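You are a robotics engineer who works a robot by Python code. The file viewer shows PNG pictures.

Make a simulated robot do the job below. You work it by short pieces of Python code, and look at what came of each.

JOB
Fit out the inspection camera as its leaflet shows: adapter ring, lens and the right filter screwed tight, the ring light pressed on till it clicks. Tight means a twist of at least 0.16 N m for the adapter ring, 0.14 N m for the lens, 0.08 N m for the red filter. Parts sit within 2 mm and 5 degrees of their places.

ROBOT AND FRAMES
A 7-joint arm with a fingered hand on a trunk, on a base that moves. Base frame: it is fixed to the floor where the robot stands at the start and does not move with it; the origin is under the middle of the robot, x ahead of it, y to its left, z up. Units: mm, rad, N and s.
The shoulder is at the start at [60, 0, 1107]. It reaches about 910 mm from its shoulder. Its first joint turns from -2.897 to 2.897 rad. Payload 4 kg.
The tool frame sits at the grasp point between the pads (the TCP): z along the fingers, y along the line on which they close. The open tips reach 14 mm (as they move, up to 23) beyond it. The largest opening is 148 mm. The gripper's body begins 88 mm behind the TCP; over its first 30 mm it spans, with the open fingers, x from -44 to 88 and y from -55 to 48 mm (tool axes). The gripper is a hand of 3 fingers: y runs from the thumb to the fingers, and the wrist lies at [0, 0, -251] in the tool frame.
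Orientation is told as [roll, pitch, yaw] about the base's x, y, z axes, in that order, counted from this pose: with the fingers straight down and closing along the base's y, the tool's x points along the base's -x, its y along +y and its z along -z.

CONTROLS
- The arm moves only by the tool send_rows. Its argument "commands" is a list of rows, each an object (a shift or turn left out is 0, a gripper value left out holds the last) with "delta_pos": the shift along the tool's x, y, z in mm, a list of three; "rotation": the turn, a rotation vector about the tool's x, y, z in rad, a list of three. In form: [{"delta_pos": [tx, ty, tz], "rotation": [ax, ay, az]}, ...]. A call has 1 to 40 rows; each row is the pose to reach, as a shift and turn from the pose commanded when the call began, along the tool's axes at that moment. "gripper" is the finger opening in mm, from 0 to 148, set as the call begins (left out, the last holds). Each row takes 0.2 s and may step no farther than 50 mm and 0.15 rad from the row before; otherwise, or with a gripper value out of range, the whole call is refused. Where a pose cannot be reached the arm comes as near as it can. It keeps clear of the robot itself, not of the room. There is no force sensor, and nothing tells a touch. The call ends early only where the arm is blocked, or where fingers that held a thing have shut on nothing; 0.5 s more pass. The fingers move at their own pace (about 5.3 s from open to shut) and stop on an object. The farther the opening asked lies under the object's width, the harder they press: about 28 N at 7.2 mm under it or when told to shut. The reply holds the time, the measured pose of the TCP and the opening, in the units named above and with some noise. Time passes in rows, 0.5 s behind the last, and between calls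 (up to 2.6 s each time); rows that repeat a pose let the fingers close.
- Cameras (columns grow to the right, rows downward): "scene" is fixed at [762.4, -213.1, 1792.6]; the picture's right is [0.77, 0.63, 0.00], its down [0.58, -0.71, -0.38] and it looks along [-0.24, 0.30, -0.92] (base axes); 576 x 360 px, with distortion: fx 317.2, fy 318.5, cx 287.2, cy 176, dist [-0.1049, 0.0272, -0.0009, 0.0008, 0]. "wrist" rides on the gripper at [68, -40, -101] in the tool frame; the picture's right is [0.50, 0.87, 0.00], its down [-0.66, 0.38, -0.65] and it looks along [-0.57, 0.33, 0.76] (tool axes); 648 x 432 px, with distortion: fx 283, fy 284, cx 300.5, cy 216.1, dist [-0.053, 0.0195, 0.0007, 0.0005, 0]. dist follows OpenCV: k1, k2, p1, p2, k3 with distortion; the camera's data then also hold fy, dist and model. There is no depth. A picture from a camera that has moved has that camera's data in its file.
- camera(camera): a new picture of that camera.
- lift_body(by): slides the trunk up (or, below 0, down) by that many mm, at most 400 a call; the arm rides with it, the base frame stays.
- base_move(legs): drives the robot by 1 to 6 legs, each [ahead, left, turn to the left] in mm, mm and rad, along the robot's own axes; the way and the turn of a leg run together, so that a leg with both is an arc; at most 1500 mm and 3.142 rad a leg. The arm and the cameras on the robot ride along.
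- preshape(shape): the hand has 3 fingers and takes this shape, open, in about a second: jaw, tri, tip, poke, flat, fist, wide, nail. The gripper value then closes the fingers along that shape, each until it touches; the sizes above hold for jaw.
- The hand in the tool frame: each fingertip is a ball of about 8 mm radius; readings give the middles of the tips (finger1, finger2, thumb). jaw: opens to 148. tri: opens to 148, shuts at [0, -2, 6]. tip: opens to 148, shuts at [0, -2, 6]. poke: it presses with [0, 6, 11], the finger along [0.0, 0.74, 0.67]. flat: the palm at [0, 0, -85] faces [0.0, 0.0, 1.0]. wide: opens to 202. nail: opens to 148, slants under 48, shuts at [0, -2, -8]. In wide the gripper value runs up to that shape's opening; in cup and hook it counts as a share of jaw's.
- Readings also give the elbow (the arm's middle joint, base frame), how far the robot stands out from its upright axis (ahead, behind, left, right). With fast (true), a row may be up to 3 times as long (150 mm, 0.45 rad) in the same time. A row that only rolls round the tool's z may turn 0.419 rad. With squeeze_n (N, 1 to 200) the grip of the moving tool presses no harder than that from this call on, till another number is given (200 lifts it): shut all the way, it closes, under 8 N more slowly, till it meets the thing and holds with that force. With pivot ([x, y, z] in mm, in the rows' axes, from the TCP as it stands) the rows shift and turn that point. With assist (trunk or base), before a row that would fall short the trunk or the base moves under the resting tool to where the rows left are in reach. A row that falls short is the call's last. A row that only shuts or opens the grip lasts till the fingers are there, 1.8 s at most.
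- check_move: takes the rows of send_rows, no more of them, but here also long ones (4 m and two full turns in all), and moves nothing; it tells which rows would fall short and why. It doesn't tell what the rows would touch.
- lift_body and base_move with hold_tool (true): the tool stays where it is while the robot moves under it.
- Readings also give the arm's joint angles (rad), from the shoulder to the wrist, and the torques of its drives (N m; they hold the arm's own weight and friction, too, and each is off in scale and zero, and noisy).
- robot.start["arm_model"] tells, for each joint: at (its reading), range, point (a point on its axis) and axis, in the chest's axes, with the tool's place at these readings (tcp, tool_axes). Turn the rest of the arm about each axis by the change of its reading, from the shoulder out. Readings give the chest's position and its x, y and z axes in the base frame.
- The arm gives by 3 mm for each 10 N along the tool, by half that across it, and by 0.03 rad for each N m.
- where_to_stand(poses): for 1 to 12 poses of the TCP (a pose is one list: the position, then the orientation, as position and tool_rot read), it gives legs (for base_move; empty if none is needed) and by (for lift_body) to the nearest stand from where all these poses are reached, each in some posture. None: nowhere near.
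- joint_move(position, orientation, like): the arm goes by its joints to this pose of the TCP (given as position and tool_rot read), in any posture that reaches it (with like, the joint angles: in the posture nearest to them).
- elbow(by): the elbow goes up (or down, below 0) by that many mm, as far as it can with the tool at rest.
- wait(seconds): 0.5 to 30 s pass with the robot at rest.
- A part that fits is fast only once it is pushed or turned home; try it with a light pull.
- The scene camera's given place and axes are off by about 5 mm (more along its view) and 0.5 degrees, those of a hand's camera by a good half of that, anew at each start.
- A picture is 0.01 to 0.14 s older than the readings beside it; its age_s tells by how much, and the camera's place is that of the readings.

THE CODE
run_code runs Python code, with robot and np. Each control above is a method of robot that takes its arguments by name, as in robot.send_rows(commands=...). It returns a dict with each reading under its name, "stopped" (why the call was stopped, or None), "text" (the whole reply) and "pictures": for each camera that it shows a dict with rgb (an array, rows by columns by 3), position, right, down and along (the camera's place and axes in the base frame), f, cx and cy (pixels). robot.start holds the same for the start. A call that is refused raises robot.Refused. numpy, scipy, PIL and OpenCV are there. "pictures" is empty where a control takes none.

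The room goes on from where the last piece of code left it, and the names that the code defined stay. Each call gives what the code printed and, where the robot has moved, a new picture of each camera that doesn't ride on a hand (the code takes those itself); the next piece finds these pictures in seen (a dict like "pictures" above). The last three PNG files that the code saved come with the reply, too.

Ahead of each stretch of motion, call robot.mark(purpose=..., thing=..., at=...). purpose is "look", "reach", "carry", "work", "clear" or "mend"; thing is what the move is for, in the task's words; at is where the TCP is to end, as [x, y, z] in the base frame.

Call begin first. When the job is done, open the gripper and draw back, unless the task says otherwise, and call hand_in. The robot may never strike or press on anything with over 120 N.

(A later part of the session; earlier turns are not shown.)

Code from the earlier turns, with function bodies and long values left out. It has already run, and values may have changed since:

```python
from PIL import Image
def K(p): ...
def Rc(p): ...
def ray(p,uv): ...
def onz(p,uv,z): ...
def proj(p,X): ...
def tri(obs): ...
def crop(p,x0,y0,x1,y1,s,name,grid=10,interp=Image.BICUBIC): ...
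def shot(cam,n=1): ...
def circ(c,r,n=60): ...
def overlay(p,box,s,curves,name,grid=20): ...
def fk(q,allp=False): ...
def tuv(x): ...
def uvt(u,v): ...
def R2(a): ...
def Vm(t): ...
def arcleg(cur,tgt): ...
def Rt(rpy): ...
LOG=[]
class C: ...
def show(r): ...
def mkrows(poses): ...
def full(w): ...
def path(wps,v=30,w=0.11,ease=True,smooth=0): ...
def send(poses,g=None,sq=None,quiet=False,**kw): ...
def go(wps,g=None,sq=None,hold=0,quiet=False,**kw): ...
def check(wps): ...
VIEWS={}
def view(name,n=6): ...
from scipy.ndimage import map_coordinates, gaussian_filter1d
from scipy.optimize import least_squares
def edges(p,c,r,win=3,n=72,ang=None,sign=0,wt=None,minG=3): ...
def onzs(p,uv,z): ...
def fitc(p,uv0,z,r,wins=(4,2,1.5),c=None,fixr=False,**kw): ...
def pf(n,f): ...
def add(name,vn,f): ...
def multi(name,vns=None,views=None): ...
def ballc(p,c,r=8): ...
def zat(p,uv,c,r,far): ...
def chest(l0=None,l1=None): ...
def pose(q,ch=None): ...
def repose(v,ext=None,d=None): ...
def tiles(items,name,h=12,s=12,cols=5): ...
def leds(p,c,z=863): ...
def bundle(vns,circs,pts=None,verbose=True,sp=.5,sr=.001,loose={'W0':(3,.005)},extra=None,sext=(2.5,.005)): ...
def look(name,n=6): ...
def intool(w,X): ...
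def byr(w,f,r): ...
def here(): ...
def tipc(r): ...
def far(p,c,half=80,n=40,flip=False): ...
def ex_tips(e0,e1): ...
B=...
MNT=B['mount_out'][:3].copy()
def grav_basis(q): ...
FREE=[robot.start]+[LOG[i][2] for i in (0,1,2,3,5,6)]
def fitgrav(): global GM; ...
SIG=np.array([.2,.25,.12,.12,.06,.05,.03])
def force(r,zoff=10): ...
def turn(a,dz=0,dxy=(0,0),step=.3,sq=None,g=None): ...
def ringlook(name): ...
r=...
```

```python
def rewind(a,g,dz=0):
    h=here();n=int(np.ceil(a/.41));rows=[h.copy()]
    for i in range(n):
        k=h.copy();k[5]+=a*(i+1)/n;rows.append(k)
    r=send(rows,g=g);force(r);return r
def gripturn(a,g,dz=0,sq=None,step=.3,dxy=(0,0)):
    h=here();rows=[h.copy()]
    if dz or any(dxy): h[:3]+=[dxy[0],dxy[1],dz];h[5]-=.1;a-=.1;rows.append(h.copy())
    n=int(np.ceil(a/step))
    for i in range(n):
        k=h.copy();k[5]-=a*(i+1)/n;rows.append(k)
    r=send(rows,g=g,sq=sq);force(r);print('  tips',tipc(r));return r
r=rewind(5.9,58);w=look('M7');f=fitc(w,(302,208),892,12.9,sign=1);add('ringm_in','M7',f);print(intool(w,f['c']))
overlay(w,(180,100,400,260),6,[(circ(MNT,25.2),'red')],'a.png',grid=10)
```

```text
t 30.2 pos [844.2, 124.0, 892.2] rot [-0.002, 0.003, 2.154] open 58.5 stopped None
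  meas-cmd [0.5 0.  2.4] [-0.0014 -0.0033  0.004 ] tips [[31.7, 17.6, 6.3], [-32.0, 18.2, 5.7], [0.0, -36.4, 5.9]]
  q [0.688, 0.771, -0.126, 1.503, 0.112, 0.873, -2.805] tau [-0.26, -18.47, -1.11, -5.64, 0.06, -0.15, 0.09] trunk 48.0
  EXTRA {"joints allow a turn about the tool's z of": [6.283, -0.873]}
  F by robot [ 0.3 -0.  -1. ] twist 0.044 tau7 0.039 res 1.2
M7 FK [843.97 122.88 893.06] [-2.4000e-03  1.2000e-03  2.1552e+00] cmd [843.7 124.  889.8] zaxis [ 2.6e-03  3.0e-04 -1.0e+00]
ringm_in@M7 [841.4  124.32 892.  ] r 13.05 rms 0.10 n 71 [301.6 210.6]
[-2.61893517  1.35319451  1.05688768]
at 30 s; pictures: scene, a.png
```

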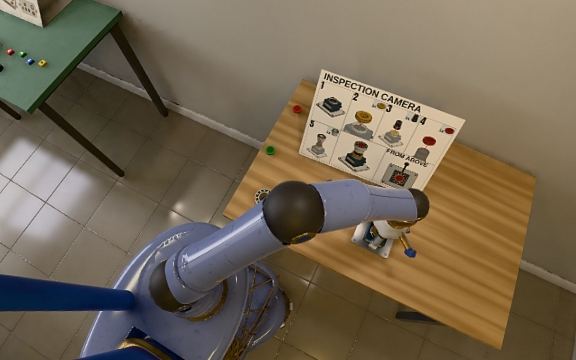

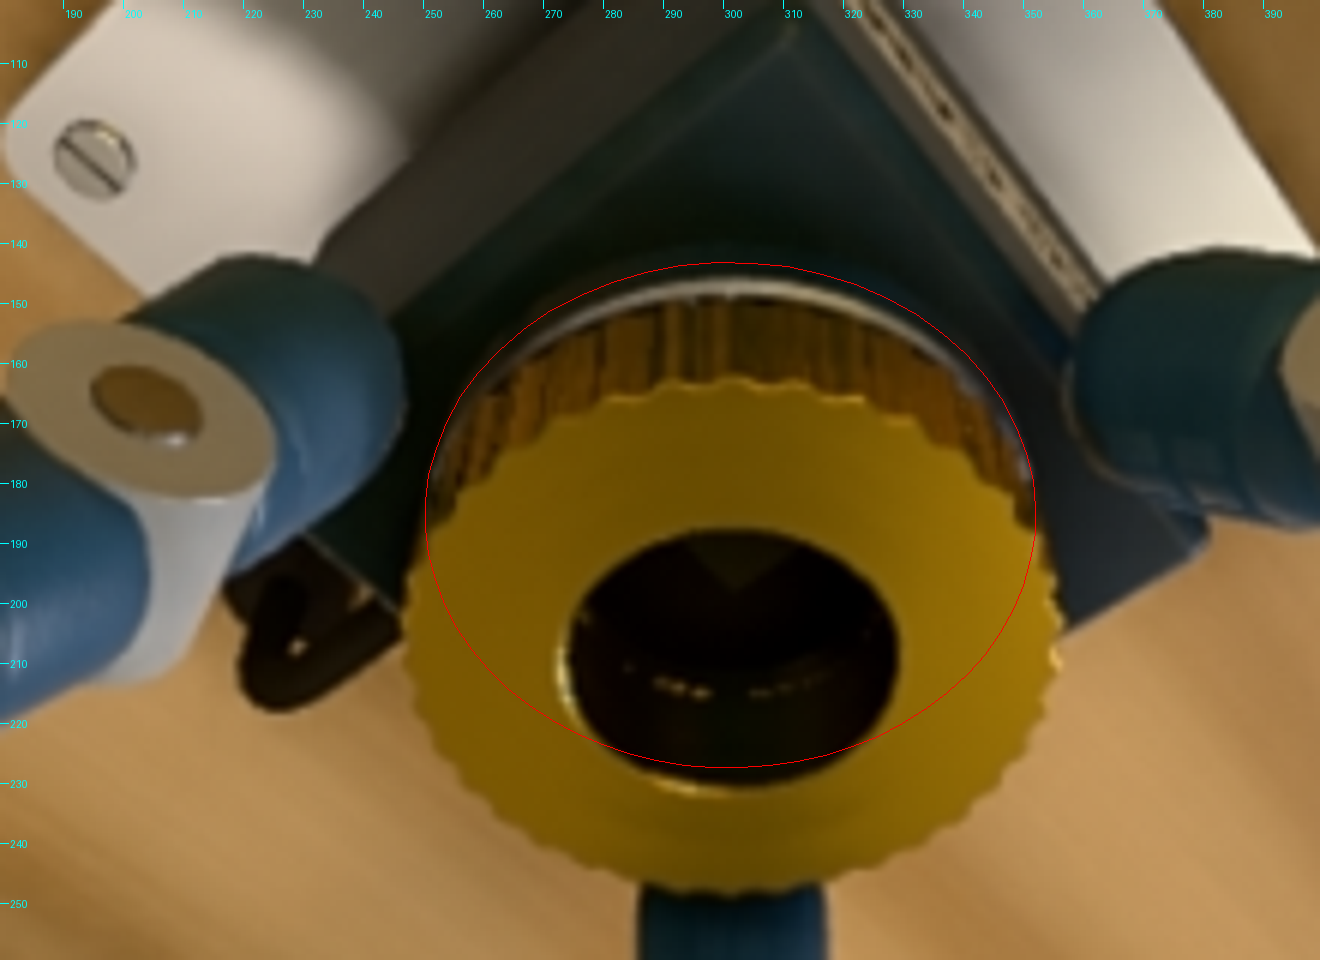

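```python
r=gripturn(2.0,36,dz=-0.8,sq=12);w=ringlook('M8')
if force(r)[3]<0.13:
    r=turn(2.0);w=ringlook('M9')
    if force(r)[3]<0.13:
        r=turn(2.1);w=ringlook('M10')
```

```text
t 32.9 pos [843.0, 124.0, 890.8] rot [0.0, 0.002, 0.148] open 47.9 stopped None
  meas-cmd [-0.7  0.   1.8] [-0.0003  0.002  -0.002 ] tips [[25.7, 15.7, 5.3], [-26.1, 15.5, 4.9], [0.5, -30.0, 5.4]]
  q [0.394, 0.853, -0.579, 1.504, 0.536, 0.946, -1.084] tau [1.81, -18.68, -5.32, -5.53, -0.61, -0.09, 0.1] trunk 48.0
  EXTRA {"joints allow a turn about the tool's z of": [4.363, -2.967]}
  F by robot [ 2.  -2.4  2.3] twist 0.041 tau7 0.049 res 1.5
  tips (array([-0.14,  0.15, 30.16]), np.float64(5.2))
M8 FK [841.99 123.71 891.03] [0.0018 0.0012 0.1506] cmd [843.7 124.  889. ] zaxis [-0.0015  0.0016 -1.    ]
held [843.68 125.4  890.73] r 13.07 rms 0.07 n 71 [302.5 210.7]
[-1.92405739  1.418787    0.30014917]
  F by robot [ 2.  -2.4  2.3] twist 0.041 tau7 0.049 res 1.5
t 34.8 pos [844.1, 123.4, 889.4] rot [0.0, 0.001, -1.858] open 48.4 stopped None
  meas-cmd [ 0.4 -0.6  0.4] [ 0.001  -0.0003 -0.008 ] tips [[26.1, 14.5, 5.3], [-27.5, 13.8, 5.2], [-0.3, -31.5, 5.4]]
  q [0.187, 1.023, -0.969, 1.503, 0.906, 1.107, 0.707] tau [0.46, -17.15, -6.74, -3.19, -0.73, 0.38, 0.09] trunk 48.0
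  EXTRA {"joints allow a turn about the tool's z of": [2.443, -4.887]}
  F by robot [-0.4 -3.5  1.1] twist 0.014 tau7 0.039 res 2.0
  tips (array([-0.5 , -0.81, 30.69]), np.float64(5.3))
M9 FK [843.93 122.87 889.65] [ 2.0000e-04  7.0000e-04 -1.8599e+00] cmd [843.7 124.  889. ] zaxis [ 4.e-04  6.e-04 -1.e+00]
held [843.87 120.72 889.35] r 13.18 rms 0.10 n 70 [300.7 210.2]
[-2.0779241   0.55263166  0.29863076]
  F by robot [-0.4 -3.5  1.1] twist 0.014 tau7 0.039 res 2.0
t 36.7 pos [842.5, 122.6, 890.8] rot [-0.001, 0.0, 2.333] open 47.7 stopped None
  meas-cmd [-1.2 -1.4  1.8] [ 0.0007 -0.0007 -0.0002] tips [[26.1, 14.5, 5.3], [-26.3, 14.4, 6.0], [-0.3, -31.5, 5.4]]
  q [0.08, 1.21, -1.246, 1.504, 1.173, 1.292, 2.683] tau [0.04, -19.73, -8.67, -4.78, 0.79, -0.61, 0.08] trunk 48.0
  EXTRA {"joints allow a turn about the tool's z of": [0.349, -6.283]}
  F by robot [1.2 3.5 3.1] twist 0.023 tau7 0.029 res 1.4
  tips (array([-0.07, -1.06, 30.44]), np.float64(5.57))
M10 FK [842.46 123.49 889.24] [-6.0000e-04  1.0000e-03  2.3332e+00] cmd [843.7 124.  889. ] zaxis [ 1.1e-03 -3.0e-04 -1.0e+00]
held [840.62 124.25 888.94] r 13.06 rms 0.09 n 72 [301.5 210.1]
[-1.82554152  0.80255604  0.2977041 ]
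at 37 s; pictures: scene, a.png
```

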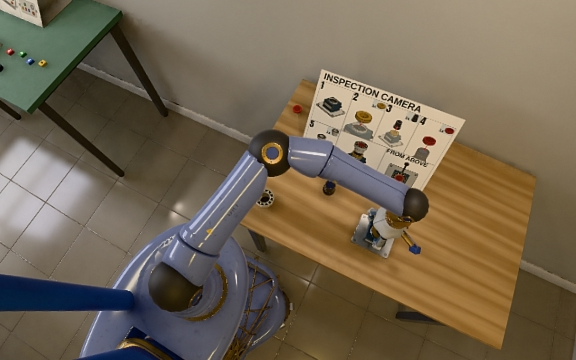

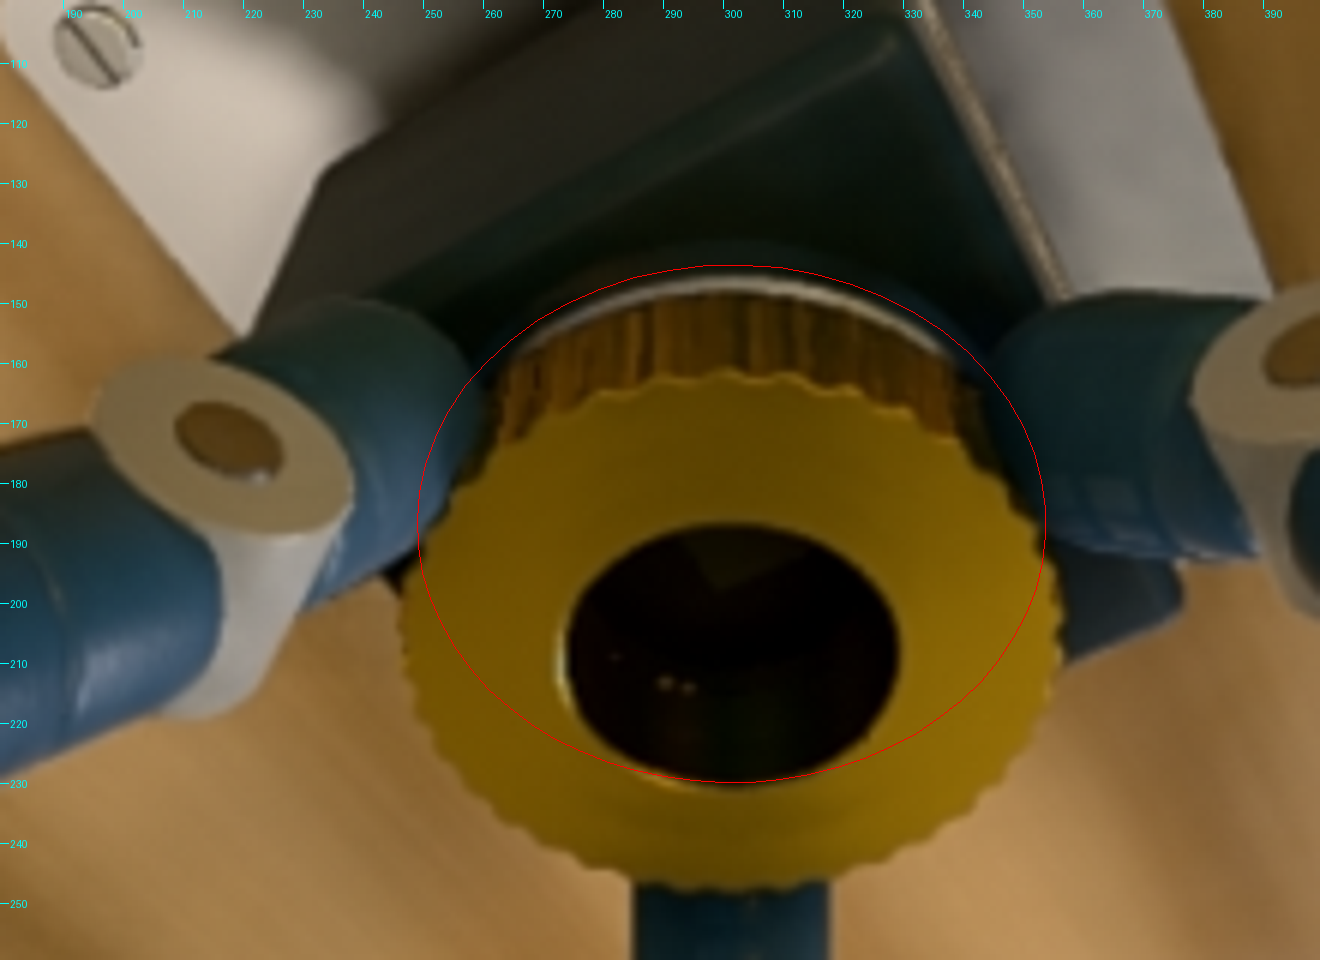

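```python
def knurl(w,c,r,N=None,dr=0.0):
    a=np.linspace(0,2*np.pi,1440,endpoint=False);X=c+(r+dr)*(np.outer(np.cos(a),w['R'][:,0])+np.outer(np.sin(a),w['R'][:,1]));q=proj(w,X)
    px=np.array([map_coordinates(w['rgb'][...,k],[q[:,1],q[:,0]],order=1) for k in range(3)])
    g=(px[1]-px[2])/(px[0]+10);g=g-gaussian_filter1d(g,30,mode='wrap');g=np.clip(g,-.05,.05)
    F=np.fft.rfft(g);n=N or 20+np.abs(F[20:60]).argmax();return n,round(np.degrees(np.angle(F[n]))),round(abs(F[n]),1)
for vn in['G1','M2','M3','M4','M5','M6','M7','M8','M9','M10']:
    v=repose(VIEWS[vn]);f=fitc(v,(302,209),v['P'][2],12.9,sign=1);c=byr(v,f,12.8);print(vn,c.round(1),intool(v,c).round(1),knurl(v,c,24.5))
```

```text
G1 [485.5 116.8 835.3] [-0.7  0.9  0.3] (np.int64(36), -10, np.float32(6.8))
M2 [843.7 124.9 898.7] [-0.9  0.3  0.5] (np.int64(36), -18, np.float32(16.3))
M3 [843.4 123.4 893.3] [-1.   0.9  0.1] (np.int64(36), -33, np.float32(15.6))
M4 [843.9 123.6 893.3] [-0.7  0.2 -0.1] (np.int64(36), -16, np.float32(19.4))
M5 [844.1 123.5 893. ] [ 0.1 -0.3 -0.7] (np.int64(37), 133, np.float32(13.1))
M6 [843.  123.9 893. ] [-0.6 -0.1 -0.6] (np.int64(33), -143, np.float32(10.4))
M7 [842.9 123.6 894. ] [-1.2  0.5 -1. ] (np.int64(36), -11, np.float32(16.1))
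M8 [842.4 124.3 892.8] [-0.4  0.5 -1.8] (np.int64(36), 48, np.float32(18.6))
M9 [843.3 123.  892.2] [-0.  -0.6 -2.6] (np.int64(37), 170, np.float32(17.3))
M10 [842.2 123.8 890.9] [-0.4 -0.  -1.7] (np.int64(33), -39, np.float32(12.3))
at 37 s; pictures: none, as the robot has not moved
```

```python
def unwrap(w,c,r0,r1,n=1440,h=70):
    a=np.linspace(0,2*np.pi,n,endpoint=False)-np.radians(210);rr=np.linspace(r0,r1,h)
    X=c+(rr[:,None,None]*(np.outer(np.cos(a),w['R'][:,0])+np.outer(np.sin(a),w['R'][:,1]))[None]).reshape(-1,3);q=proj(w,X)
    return np.stack([map_coordinates(w['rgb'][...,k],[q[:,1],q[:,0]],order=3).reshape(h,n) for k in range(3)],-1)
def strips(vns,name='a.png'):
    ims=[]
    for vn in vns:
        v=repose(VIEWS[vn]);f=fitc(v,(302,209),v['P'][2],12.9,sign=1);c=byr(v,f,12.8);ims.append(unwrap(v,c,22.5,27))
    Image.fromarray(np.clip(np.vstack(ims)*1.6,0,255).astype(np.uint8)).save(name)
strips(['M3','M4','M5','M6','M7','M8','M9','M10'])
```

```text
at 37 s; pictures: a.png
```

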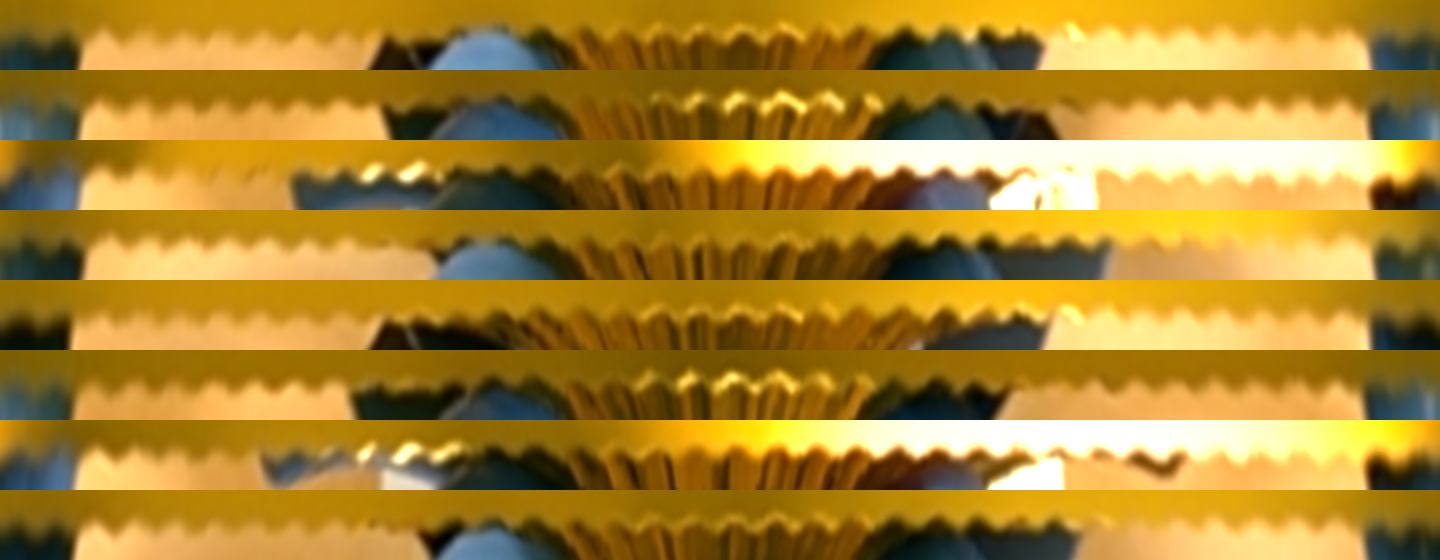

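```python
r=rewind(6.1,58)
r=gripturn(1.5,36,dz=-0.6,sq=12);w=ringlook('M11')
names=['M11']
for i in range(3):
    if force(r)[3]>0.1: break
    r=turn(1.5);names.append('M%d'%(12+i));w=ringlook(names[-1])
strips(names,'b.png')
```

```text
t 41.2 pos [842.4, 123.2, 891.3] rot [-0.001, 0.001, 2.157] open 56.7 stopped None
  meas-cmd [-1.3 -0.8  2.3] [-0.0003 -0.0014  0.007 ] tips [[31.3, 17.8, 6.6], [-31.7, 17.8, 6.8], [-0.1, -36.7, 6.1]]
  q [0.672, 0.777, -0.145, 1.504, 0.131, 0.869, -2.817] tau [0.54, -19.04, -0.84, -5.94, -0.11, -0.07, 0.1] trunk 48.0
  EXTRA {"joints allow a turn about the tool's z of": [6.283, -0.873]}
  F by robot [ 0.2 -0.3  0.3] twist 0.027 tau7 0.049 res 1.1
t 43.5 pos [842.8, 123.9, 888.7] rot [0.0, -0.003, 0.651] open 47.8 stopped None
  meas-cmd [-0.9 -0.1  0.3] [ 0.0018 -0.0024  0.001 ] tips [[26.1, 14.3, 5.4], [-25.6, 15.0, 4.7], [0.4, -30.5, 5.6]]
  q [0.454, 0.827, -0.482, 1.506, 0.443, 0.916, -1.525] tau [0.86, -19.18, -3.51, -6.21, -0.28, -0.04, 0.06] trunk 48.0
  EXTRA {"joints allow a turn about the tool's z of": [4.887, -2.443]}
  F by robot [ 0.7 -0.9  2.3] twist -0.013 tau7 0.009 res 1.6
  tips (array([ 0.04, -0.52, 29.98]), np.float64(5.23))
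M11 FK [843.02 123.27 890.41] [-5.00e-04 -2.70e-03  6.51e-01] cmd [843.7 124.  888.4] zaxis [ 0.0025  0.0013 -1.    ]
held [843.91 125.09 890.11] r 13.07 rms 0.06 n 72 [301.7 210.1]
[-1.80725517  0.90598412  0.30448298]
  F by robot [ 0.7 -0.9  2.3] twist -0.013 tau7 0.009 res 1.6
t 45.0 pos [843.1, 123.8, 888.4] rot [0.003, -0.001, -0.853] open 47.7 stopped None
  meas-cmd [-0.6 -0.2  0. ] [ 0.0012 -0.0029 -0.003 ] tips [[26.1, 14.3, 5.4], [-25.6, 15.0, 4.7], [0.0, -29.7, 5.3]]
  q [0.264, 0.937, -0.806, 1.506, 0.749, 1.021, -0.211] tau [-0.11, -17.32, -5.11, -3.49, -0.25, 0.41, 0.13] trunk 48.0
  EXTRA {"joints allow a turn about the tool's z of": [3.491, -3.84]}
  F by robot [-1.  -2.4 -0.4] twist 0.080 tau7 0.079 res 1.4
  tips (array([5.000e-02, 1.000e-02, 2.971e+01]), np.float64(5.13))
M12 FK [843.19 123.87 890.49] [ 0.005  -0.     -0.8539] cmd [843.7 124.  888.4] zaxis [ 0.0038  0.0032 -1.    ]
held [845.28 123.33 890.19] r 13.18 rms 0.09 n 71 [302.3 210.4]
[-1.7771445   1.21305292  0.30607914]
  F by robot [-1.  -2.4 -0.4] twist 0.080 tau7 0.079 res 1.4
t 46.3 pos [843.6, 122.5, 888.6] rot [0.001, 0.004, -2.352] open 47.5 stopped None
  meas-cmd [-0.1 -1.5  0.2] [ 0.0021 -0.0035 -0.002 ] tips [[25.8, 14.6, 5.5], [-26.1, 13.7, 5.0], [-0.2, -31.2, 4.8]]
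  q [0.145, 1.077, -1.059, 1.508, 0.995, 1.155, 1.154] tau [-0.58, -17.98, -5.92, -3.8, 0.18, -0.1, 0.07] trunk 48.0
  EXTRA {"joints allow a turn about the tool's z of": [1.92, -5.411]}
  F by robot [-0.4  0.6 -1.2] twist 0.007 tau7 0.019 res 0.7
  tips (array([ 0.11, -1.1 , 30.1 ]), np.float64(5.1))
M13 FK [843.49 123.03 888.74] [ 3.0000e-04  3.8000e-03 -2.3511e+00] cmd [843.7 124.  888.4] zaxis [ 0.0029  0.0025 -1.    ]
held [842.54 121.57 888.44] r 13.07 rms 0.08 n 71 [300.8 209.5]
[-1.71224842  0.34842475  0.29355094]
  F by robot [-0.4  0.6 -1.2] twist 0.007 tau7 0.019 res 0.7
t 47.7 pos [842.0, 122.9, 889.9] rot [-0.002, -0.003, 2.432] open 47.3 stopped None
  meas-cmd [-1.7 -1.1  1.5] [ 0.0035  0.001  -0.0012] tips [[26.2, 15.3, 4.5], [-27.1, 14.1, 4.6], [-0.2, -31.2, 4.8]]
  q [0.082, 1.203, -1.241, 1.508, 1.169, 1.288, 2.583] tau [0.47, -19.32, -8.5, -4.12, 0.24, -0.28, 0.06] trunk 48.0
  EXTRA {"joints allow a turn about the tool's z of": [0.349, -6.283]}
  F by robot [0.6 1.2 3.1] twist -0.007 tau7 0.009 res 1.7
  tips (array([-0.11, -0.51, 30.69]), np.float64(4.63))
M14 FK [842.72 122.87 889.75] [-1.3000e-03 -1.9000e-03  2.4305e+00] cmd [843.7 124.  888.4] zaxis [-6.0e-04  2.2e-03 -1.0e+00]
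held [841.2  123.71 889.45] r 13.06 rms 0.07 n 72 [300.8 209.5]
[-1.69741655  0.36232192  0.302702  ]
at 48 s; pictures: scene, a.png, b.png
```

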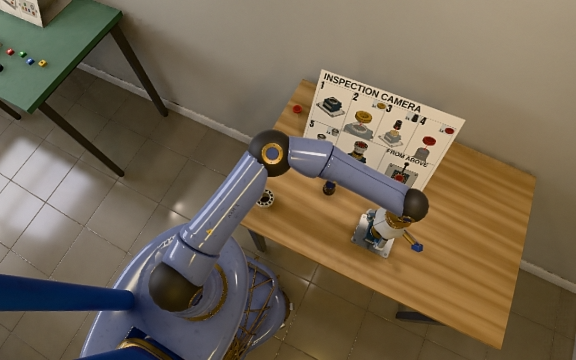

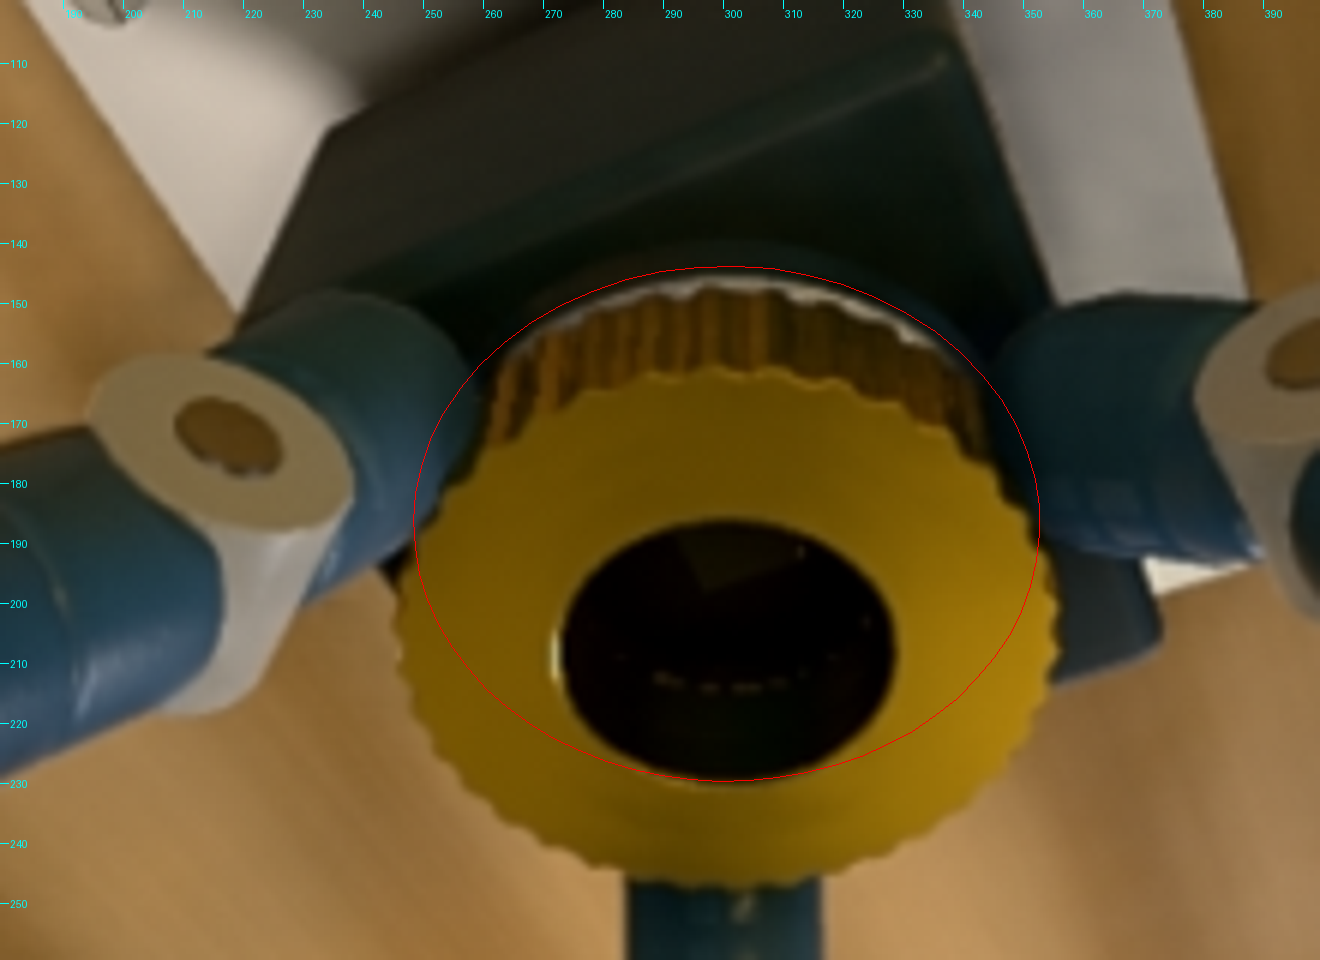

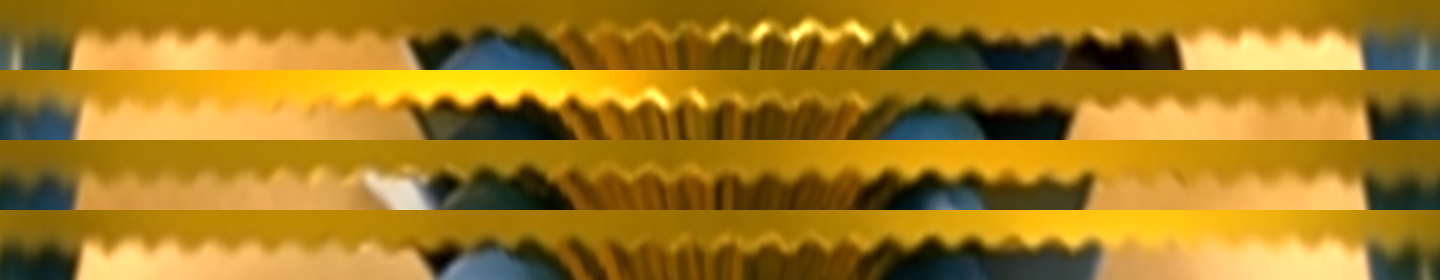

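```python
r=rewind(6.0,58)
r=gripturn(1.2,36,dz=-0.4,sq=12);w=ringlook('M15')
names=['M15']
for i in range(4):
    if force(r)[3]>0.1: break
    r=turn(1.2);names.append('M%d'%(16+i));w=ringlook(names[-1])
strips(names,'b.png')
```

```text
t 52.2 pos [842.8, 123.0, 890.8] rot [-0.002, 0.004, 2.158] open 58.2 stopped None
  meas-cmd [-0.9 -1.   2.4] [-0.0022 -0.0039  0.008 ] tips [[32.0, 19.1, 6.4], [-32.1, 17.9, 6.3], [-0.8, -37.0, 6.5]]
  q [0.675, 0.778, -0.145, 1.503, 0.127, 0.869, -2.815] tau [0.3, -19.34, -1.33, -6.07, 0.08, 0.02, 0.09] trunk 48.0
  EXTRA {"joints allow a turn about the tool's z of": [6.283, -0.873]}
  F by robot [ 0.1 -0.6  1.2] twist 0.060 tau7 0.039 res 1.1
t 54.3 pos [841.7, 123.2, 889.5] rot [-0.002, 0.003, 0.96] open 48.1 stopped None
  meas-cmd [-2.  -0.8  1.5] [-0.0036  0.0001  0.01  ] tips [[27.9, 9.8, 4.1], [-22.5, 19.6, 5.2], [0.4, -30.0, 5.0]]
  q [0.494, 0.817, -0.419, 1.503, 0.384, 0.906, -1.792] tau [1.13, -19.88, -3.36, -7.3, 0.2, -0.6, 0.45] trunk 48.0
  EXTRA {"joints allow a turn about the tool's z of": [5.236, -2.094]}
  F by robot [1.7 1.4 2.4] twist 0.387 tau7 0.399 res 1.5
  tips (array([-0.19, -0.19, 29.82]), np.float64(4.77))
M15 FK [842.71 123.15 888.91] [-0.002   0.0021  0.958 ] cmd [843.7 124.  888. ] zaxis [ 5.0e-04 -2.9e-03 -1.0e+00]
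held [842.9  125.78 888.61] r 13.07 rms 0.09 n 70 [302.  211.2]
[-2.2671733   1.3553524   0.29252458]
  F by robot [1.7 1.4 2.4] twist 0.387 tau7 0.399 res 1.5
at 54 s; pictures: scene, a.png, b.png
```

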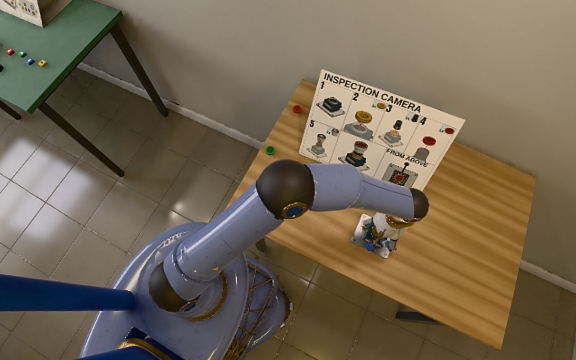

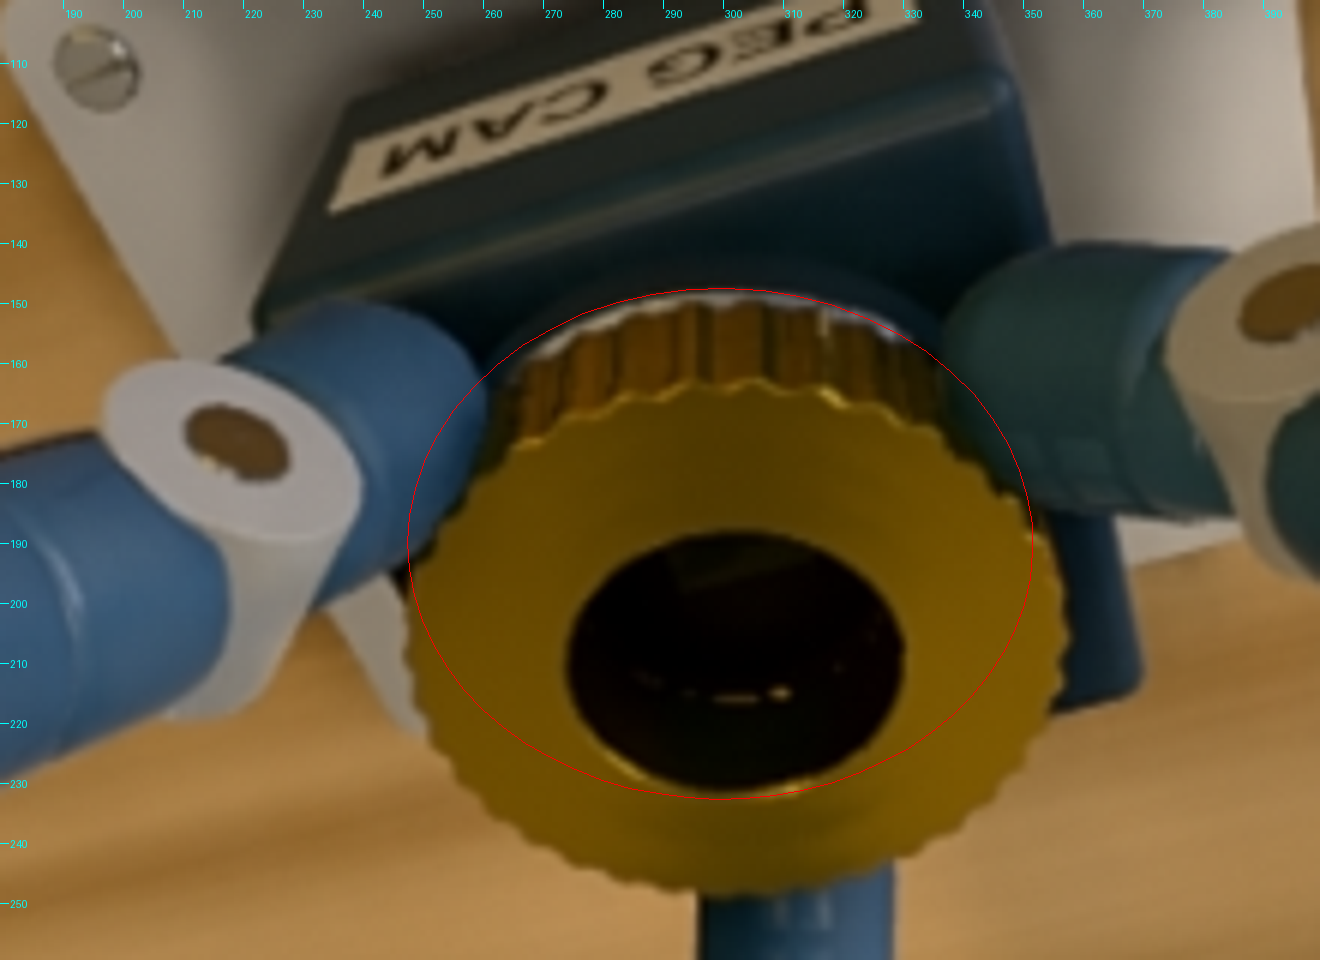

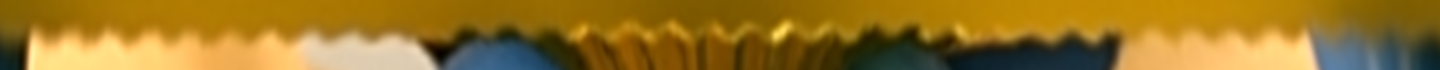

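```python
LN=B['lens_top'][:3].copy();v=B['V']['M1'];v2=B['V']['W2']
for rk in(19.5,20,20.5):print(rk,zat(v,(376,234.3),LN,rk,False),zat(v,(378,244),LN,rk,False))
print(zat(v,(379,251.8),LN,16.3,False),zat(v,(382,262.3),LN,16.3,False))
cur=[(circ([*LN[:2],825],20),'red'),(circ([*LN[:2],840],20),'lime'),(circ(LN,16.3),'cyan')]
overlay(v,(340,220,420,300),10,cur,'a.png',10);overlay(v2,(115,40,205,120),10,cur,'b.png',10)
cs=[]
for vn in['M%d'%i for i in range(3,16)]:
    v=repose(VIEWS[vn]);f=fitc(v,(302,209),v['P'][2],12.9,sign=1);c=byr(v,f,12.8);cs.append(c);print(vn,c.round(1),intool(v,c).round(1),v['cmd'][[2,5]].round(2))
print(np.mean(cs,0))
```

```text
19.5 823.7473015898165 838.1835466929803
20 824.2560539191255 838.6522934172016
20.5 824.7631271920127 839.119872743928
846.1922768726628 860.1804854169955
M3 [843.4 123.4 893.3] [-1.   0.9  0.1] [890.8    2.15]
M4 [843.9 123.6 893.3] [-0.7  0.2 -0.1] [8.898e+02 3.500e-01]
M5 [844.1 123.5 893. ] [ 0.1 -0.3 -0.7] [889.8   -1.75]
M6 [843.  123.9 893. ] [-0.6 -0.1 -0.6] [889.8   -3.75]
M7 [842.9 123.6 894. ] [-1.2  0.5 -1. ] [889.8    2.15]
M8 [842.4 124.3 892.8] [-0.4  0.5 -1.8] [8.89e+02 1.50e-01]
M9 [843.3 123.  892.2] [-0.  -0.6 -2.6] [889.    -1.85]
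M10 [842.2 123.8 890.9] [-0.4 -0.  -1.7] [889.    -3.95]
M11 [843.2 123.5 892.2] [-0.3  0.  -1.8] [8.884e+02 6.500e-01]
M12 [843.  124.1 893.1] [ 0.3 -0.  -2.6] [ 8.884e+02 -8.500e-01]
M13 [843.  123.2 890.5] [-0.2 -0.5 -1.8] [888.4   -2.35]
M14 [842.8 123.4 891.5] [-0.3 -0.5 -1.7] [888.4   -3.85]
M15 [842.8 124.1 890.7] [-0.8  0.5 -1.8] [888.     0.95]
[843.07341977 123.64079304 892.35414379]
at 54 s; pictures: a.png, b.png
```

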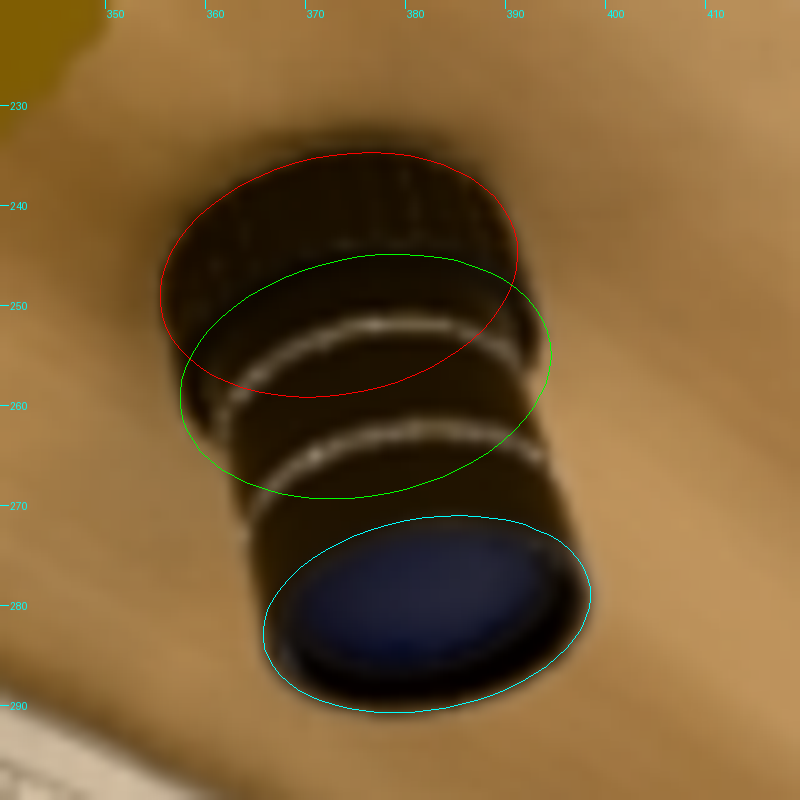

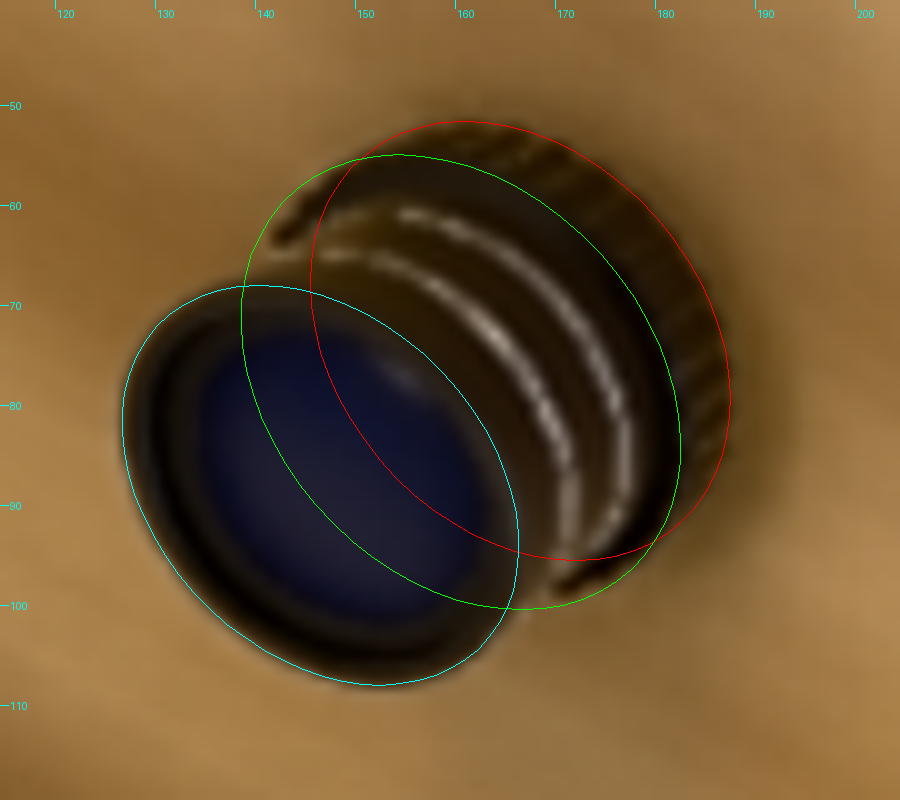

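```python
robot.mark(purpose='clear',thing='adapter ring',at=[843.5,124,890])
r=send([here()],g=58)
robot.mark(purpose='reach',thing='lens',at=[643,153,839])
r=go([[843.7,124,915,1.05],[810,129,935,1.3],[665,151,925,1.95],[643.2,154.8,893,2.15]],v=28,w=.12,smooth=1);force(r);FREE.append(r)
w=look('L1');f=fitc(w,None,871.1,16.3,c=LN,ang=far(w,LN,95),sign=1);add('lens_top','L1',f);print(intool(w,f['c']))
overlay(w,(170,85,440,300),5,[(circ([*f['c'][:2],824.2],19.7),'red'),(circ([*f['c'][:2],838.4],19.7),'lime'),(circ(f['c'],16.3),'cyan')],'a.png')
```

```text
t 55.6 pos [842.1, 124.2, 889.8] rot [-0.002, 0.0, 0.95] open 58.5 stopped None
  meas-cmd [-1.6  0.2  1.8] [-0.0012 -0.0016  0.    ] tips [[32.2, 15.4, 4.4], [-29.4, 20.2, 4.8], [-0.1, -36.6, 5.1]]
  q [0.494, 0.817, -0.421, 1.501, 0.386, 0.908, -1.787] tau [0.03, -18.67, -2.58, -5.65, -0.01, -0.03, 0.09] trunk 48.0
  EXTRA {"joints allow a turn about the tool's z of": [5.236, -2.094]}
t 58.9 pos [643.0, 153.1, 895.4] rot [-0.003, 0.003, 2.149] open 59.0 stopped None
  meas-cmd [-0.2 -1.7  2.4] [-0.0009 -0.0042 -0.001 ] tips [[32.4, 18.3, 6.2], [-32.0, 17.8, 6.1], [0.1, -36.8, 4.7]]
  q [0.255, 0.658, -0.169, 1.719, 0.145, 0.775, -2.44] tau [0.36, -17.26, -0.86, -5.24, 0.09, -0.1, 0.07] trunk 48.0
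  EXTRA {"joints allow a turn about the tool's z of": [6.109, -1.396]}
  F by robot [-0.  -0.1 -0.3] twist 0.028 tau7 0.019 res 0.5
L1 FK [643.34 153.94 895.15] [-0.0025  0.      2.1479] cmd [643.2 154.8 893. ] zaxis [ 0.0021  0.0013 -1.    ]
lens_top@L1 [641.67 154.75 871.1 ] r 16.48 rms 0.06 n 40 [301.9 181.3]
[-1.58460443  1.01247036 24.05200732]
at 59 s; pictures: scene, a.png
```

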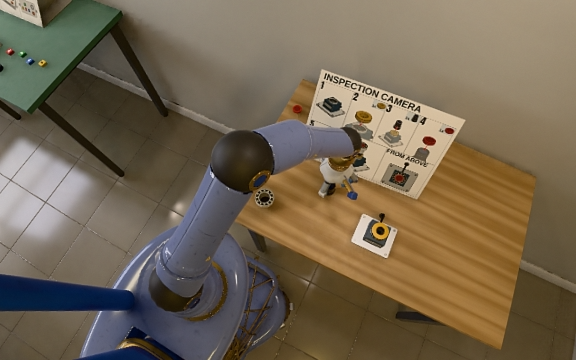

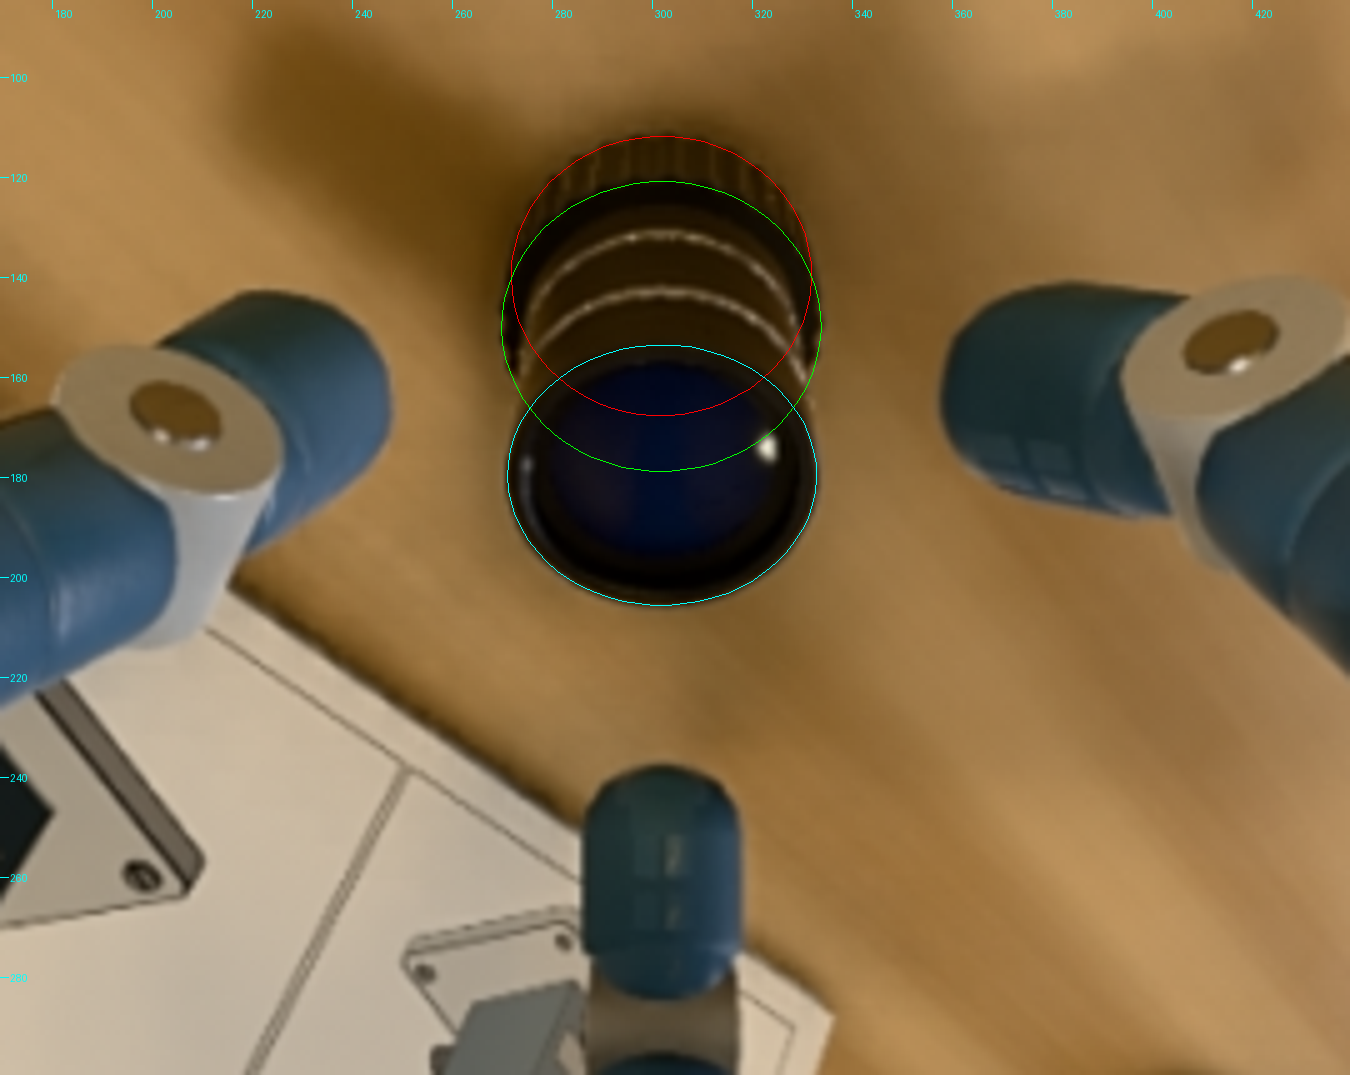

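```python
r=go([[642.3,155.3,837.8,2.15]],v=16,g=52);force(r)
w=look('L2');f=fitc(w,None,871.1,16.3,c=LN,ang=far(w,LN,95),sign=1,wins=(6,3,2));add('lens_top','L2',f);print(intool(w,f['c']))
overlay(w,(200,115,410,310),5,[(circ([*f['c'][:2],824.2],19.7),'red'),(circ([*f['c'][:2],838.4],19.7),'lime'),(circ(f['c'],16.3),'cyan')],'a.png')
```

```text
t 60.6 pos [641.6, 154.1, 840.9] rot [-0.003, 0.003, 2.149] open 52.2 stopped None
  meas-cmd [-0.7 -1.2  3.1] [-0.0009 -0.0042 -0.001 ] tips [[28.9, 16.3, 5.5], [-28.8, 17.3, 6.4], [0.1, -33.1, 5.6]]
  q [0.274, 0.77, -0.14, 1.719, 0.154, 0.661, -2.443] tau [0.24, -18.25, -0.66, -4.67, 0.02, -0.1, 0.01] trunk 48.0
  EXTRA {"joints allow a turn about the tool's z of": [6.109, -1.396]}
  F by robot [-0.1 -0.1 -0.2] twist -0.040 tau7 -0.041 res 0.7
L2 FK [642.54 155.55 840.01] [-3.7000e-03  5.0000e-04  2.1473e+00] cmd [642.3 155.3 837.8] zaxis [ 0.0034  0.0016 -1.    ]
lens_top@L2 [641.55 154.74 871.1 ] r 16.46 rms 0.08 n 40 [305.2 260. ]
[  0.15638119   1.16311322 -31.09786789]
at 61 s; pictures: scene, a.png
```

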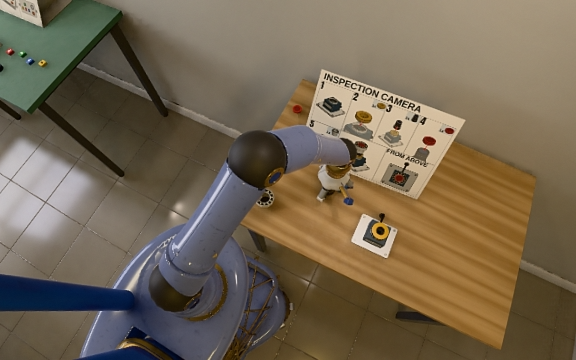

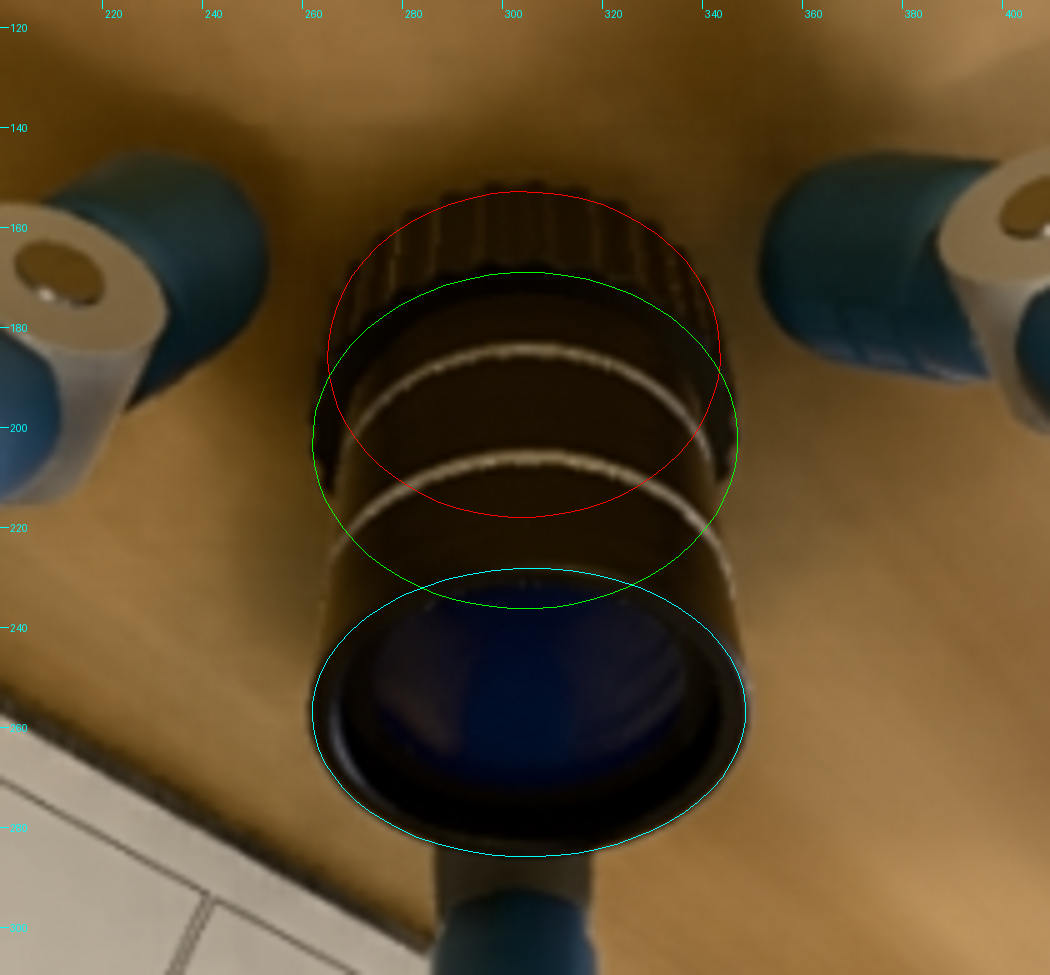

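```python
h=here();h[:3]+=[-0.7,-0.6,-1.0]
r=send([h,h],g=26,sq=14);force(r);print(tipc(r))
def lenslook(name,ztool=-32):
    w=look(name);c=w['P']+w['R'][:,2]*ztool;f=fitc(w,None,c[2],16.46,c=c,ang=far(w,c,95),sign=0,wins=(4,3,2));pf('lens',f);c=byr(w,f,16.46);print('top',c.round(2),'in tool',intool(w,c).round(2),intool(w,f['c']).round(2));c=f['c']
    overlay(w,(200,95,410,310),5,[(circ(c-[0,0,47.2],20),'red'),(circ(c-[0,0,33.2],20),'lime'),(circ(c,16.46),'cyan')],'a.png');return w
w=lenslook('L3')
```

```text
t 62.1 pos [640.2, 155.1, 838.6] rot [-0.003, 0.003, 2.149] open 38.8 stopped None
  meas-cmd [-1.4  0.4  1.8] [-0.0009 -0.0042 -0.001 ] tips [[22.0, 13.1, 5.3], [-22.7, 12.7, 5.4], [-0.1, -25.1, 4.6]]
  q [0.272, 0.771, -0.138, 1.724, 0.154, 0.656, -2.442] tau [-0.1, -18.75, -1.06, -5.54, -0.02, 0.04, 0.09] trunk 48.0
  EXTRA {"joints allow a turn about the tool's z of": [6.109, -1.396]}
  F by robot [ 0.1 -0.4  2.7] twist 0.024 tau7 0.039 res 1.4
(array([-0.24,  0.47, 25.57]), np.float64(5.1))
L3 FK [640.56 154.43 838.3 ] [-2.4000e-03  8.0000e-04  2.1492e+00] cmd [641.6 154.7 836.8] zaxis [ 2.5e-03  6.0e-04 -1.0e+00]
lens [637.99 155.16 870.3 ] r 16.87 rms 0.11 n 37 [303.5 265.5]
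top [639.83 154.27 871.99] in tool [ -0.24   0.62 -33.69] [ -1.99   1.67 -32.01]
at 62 s; pictures: scene, a.png
```

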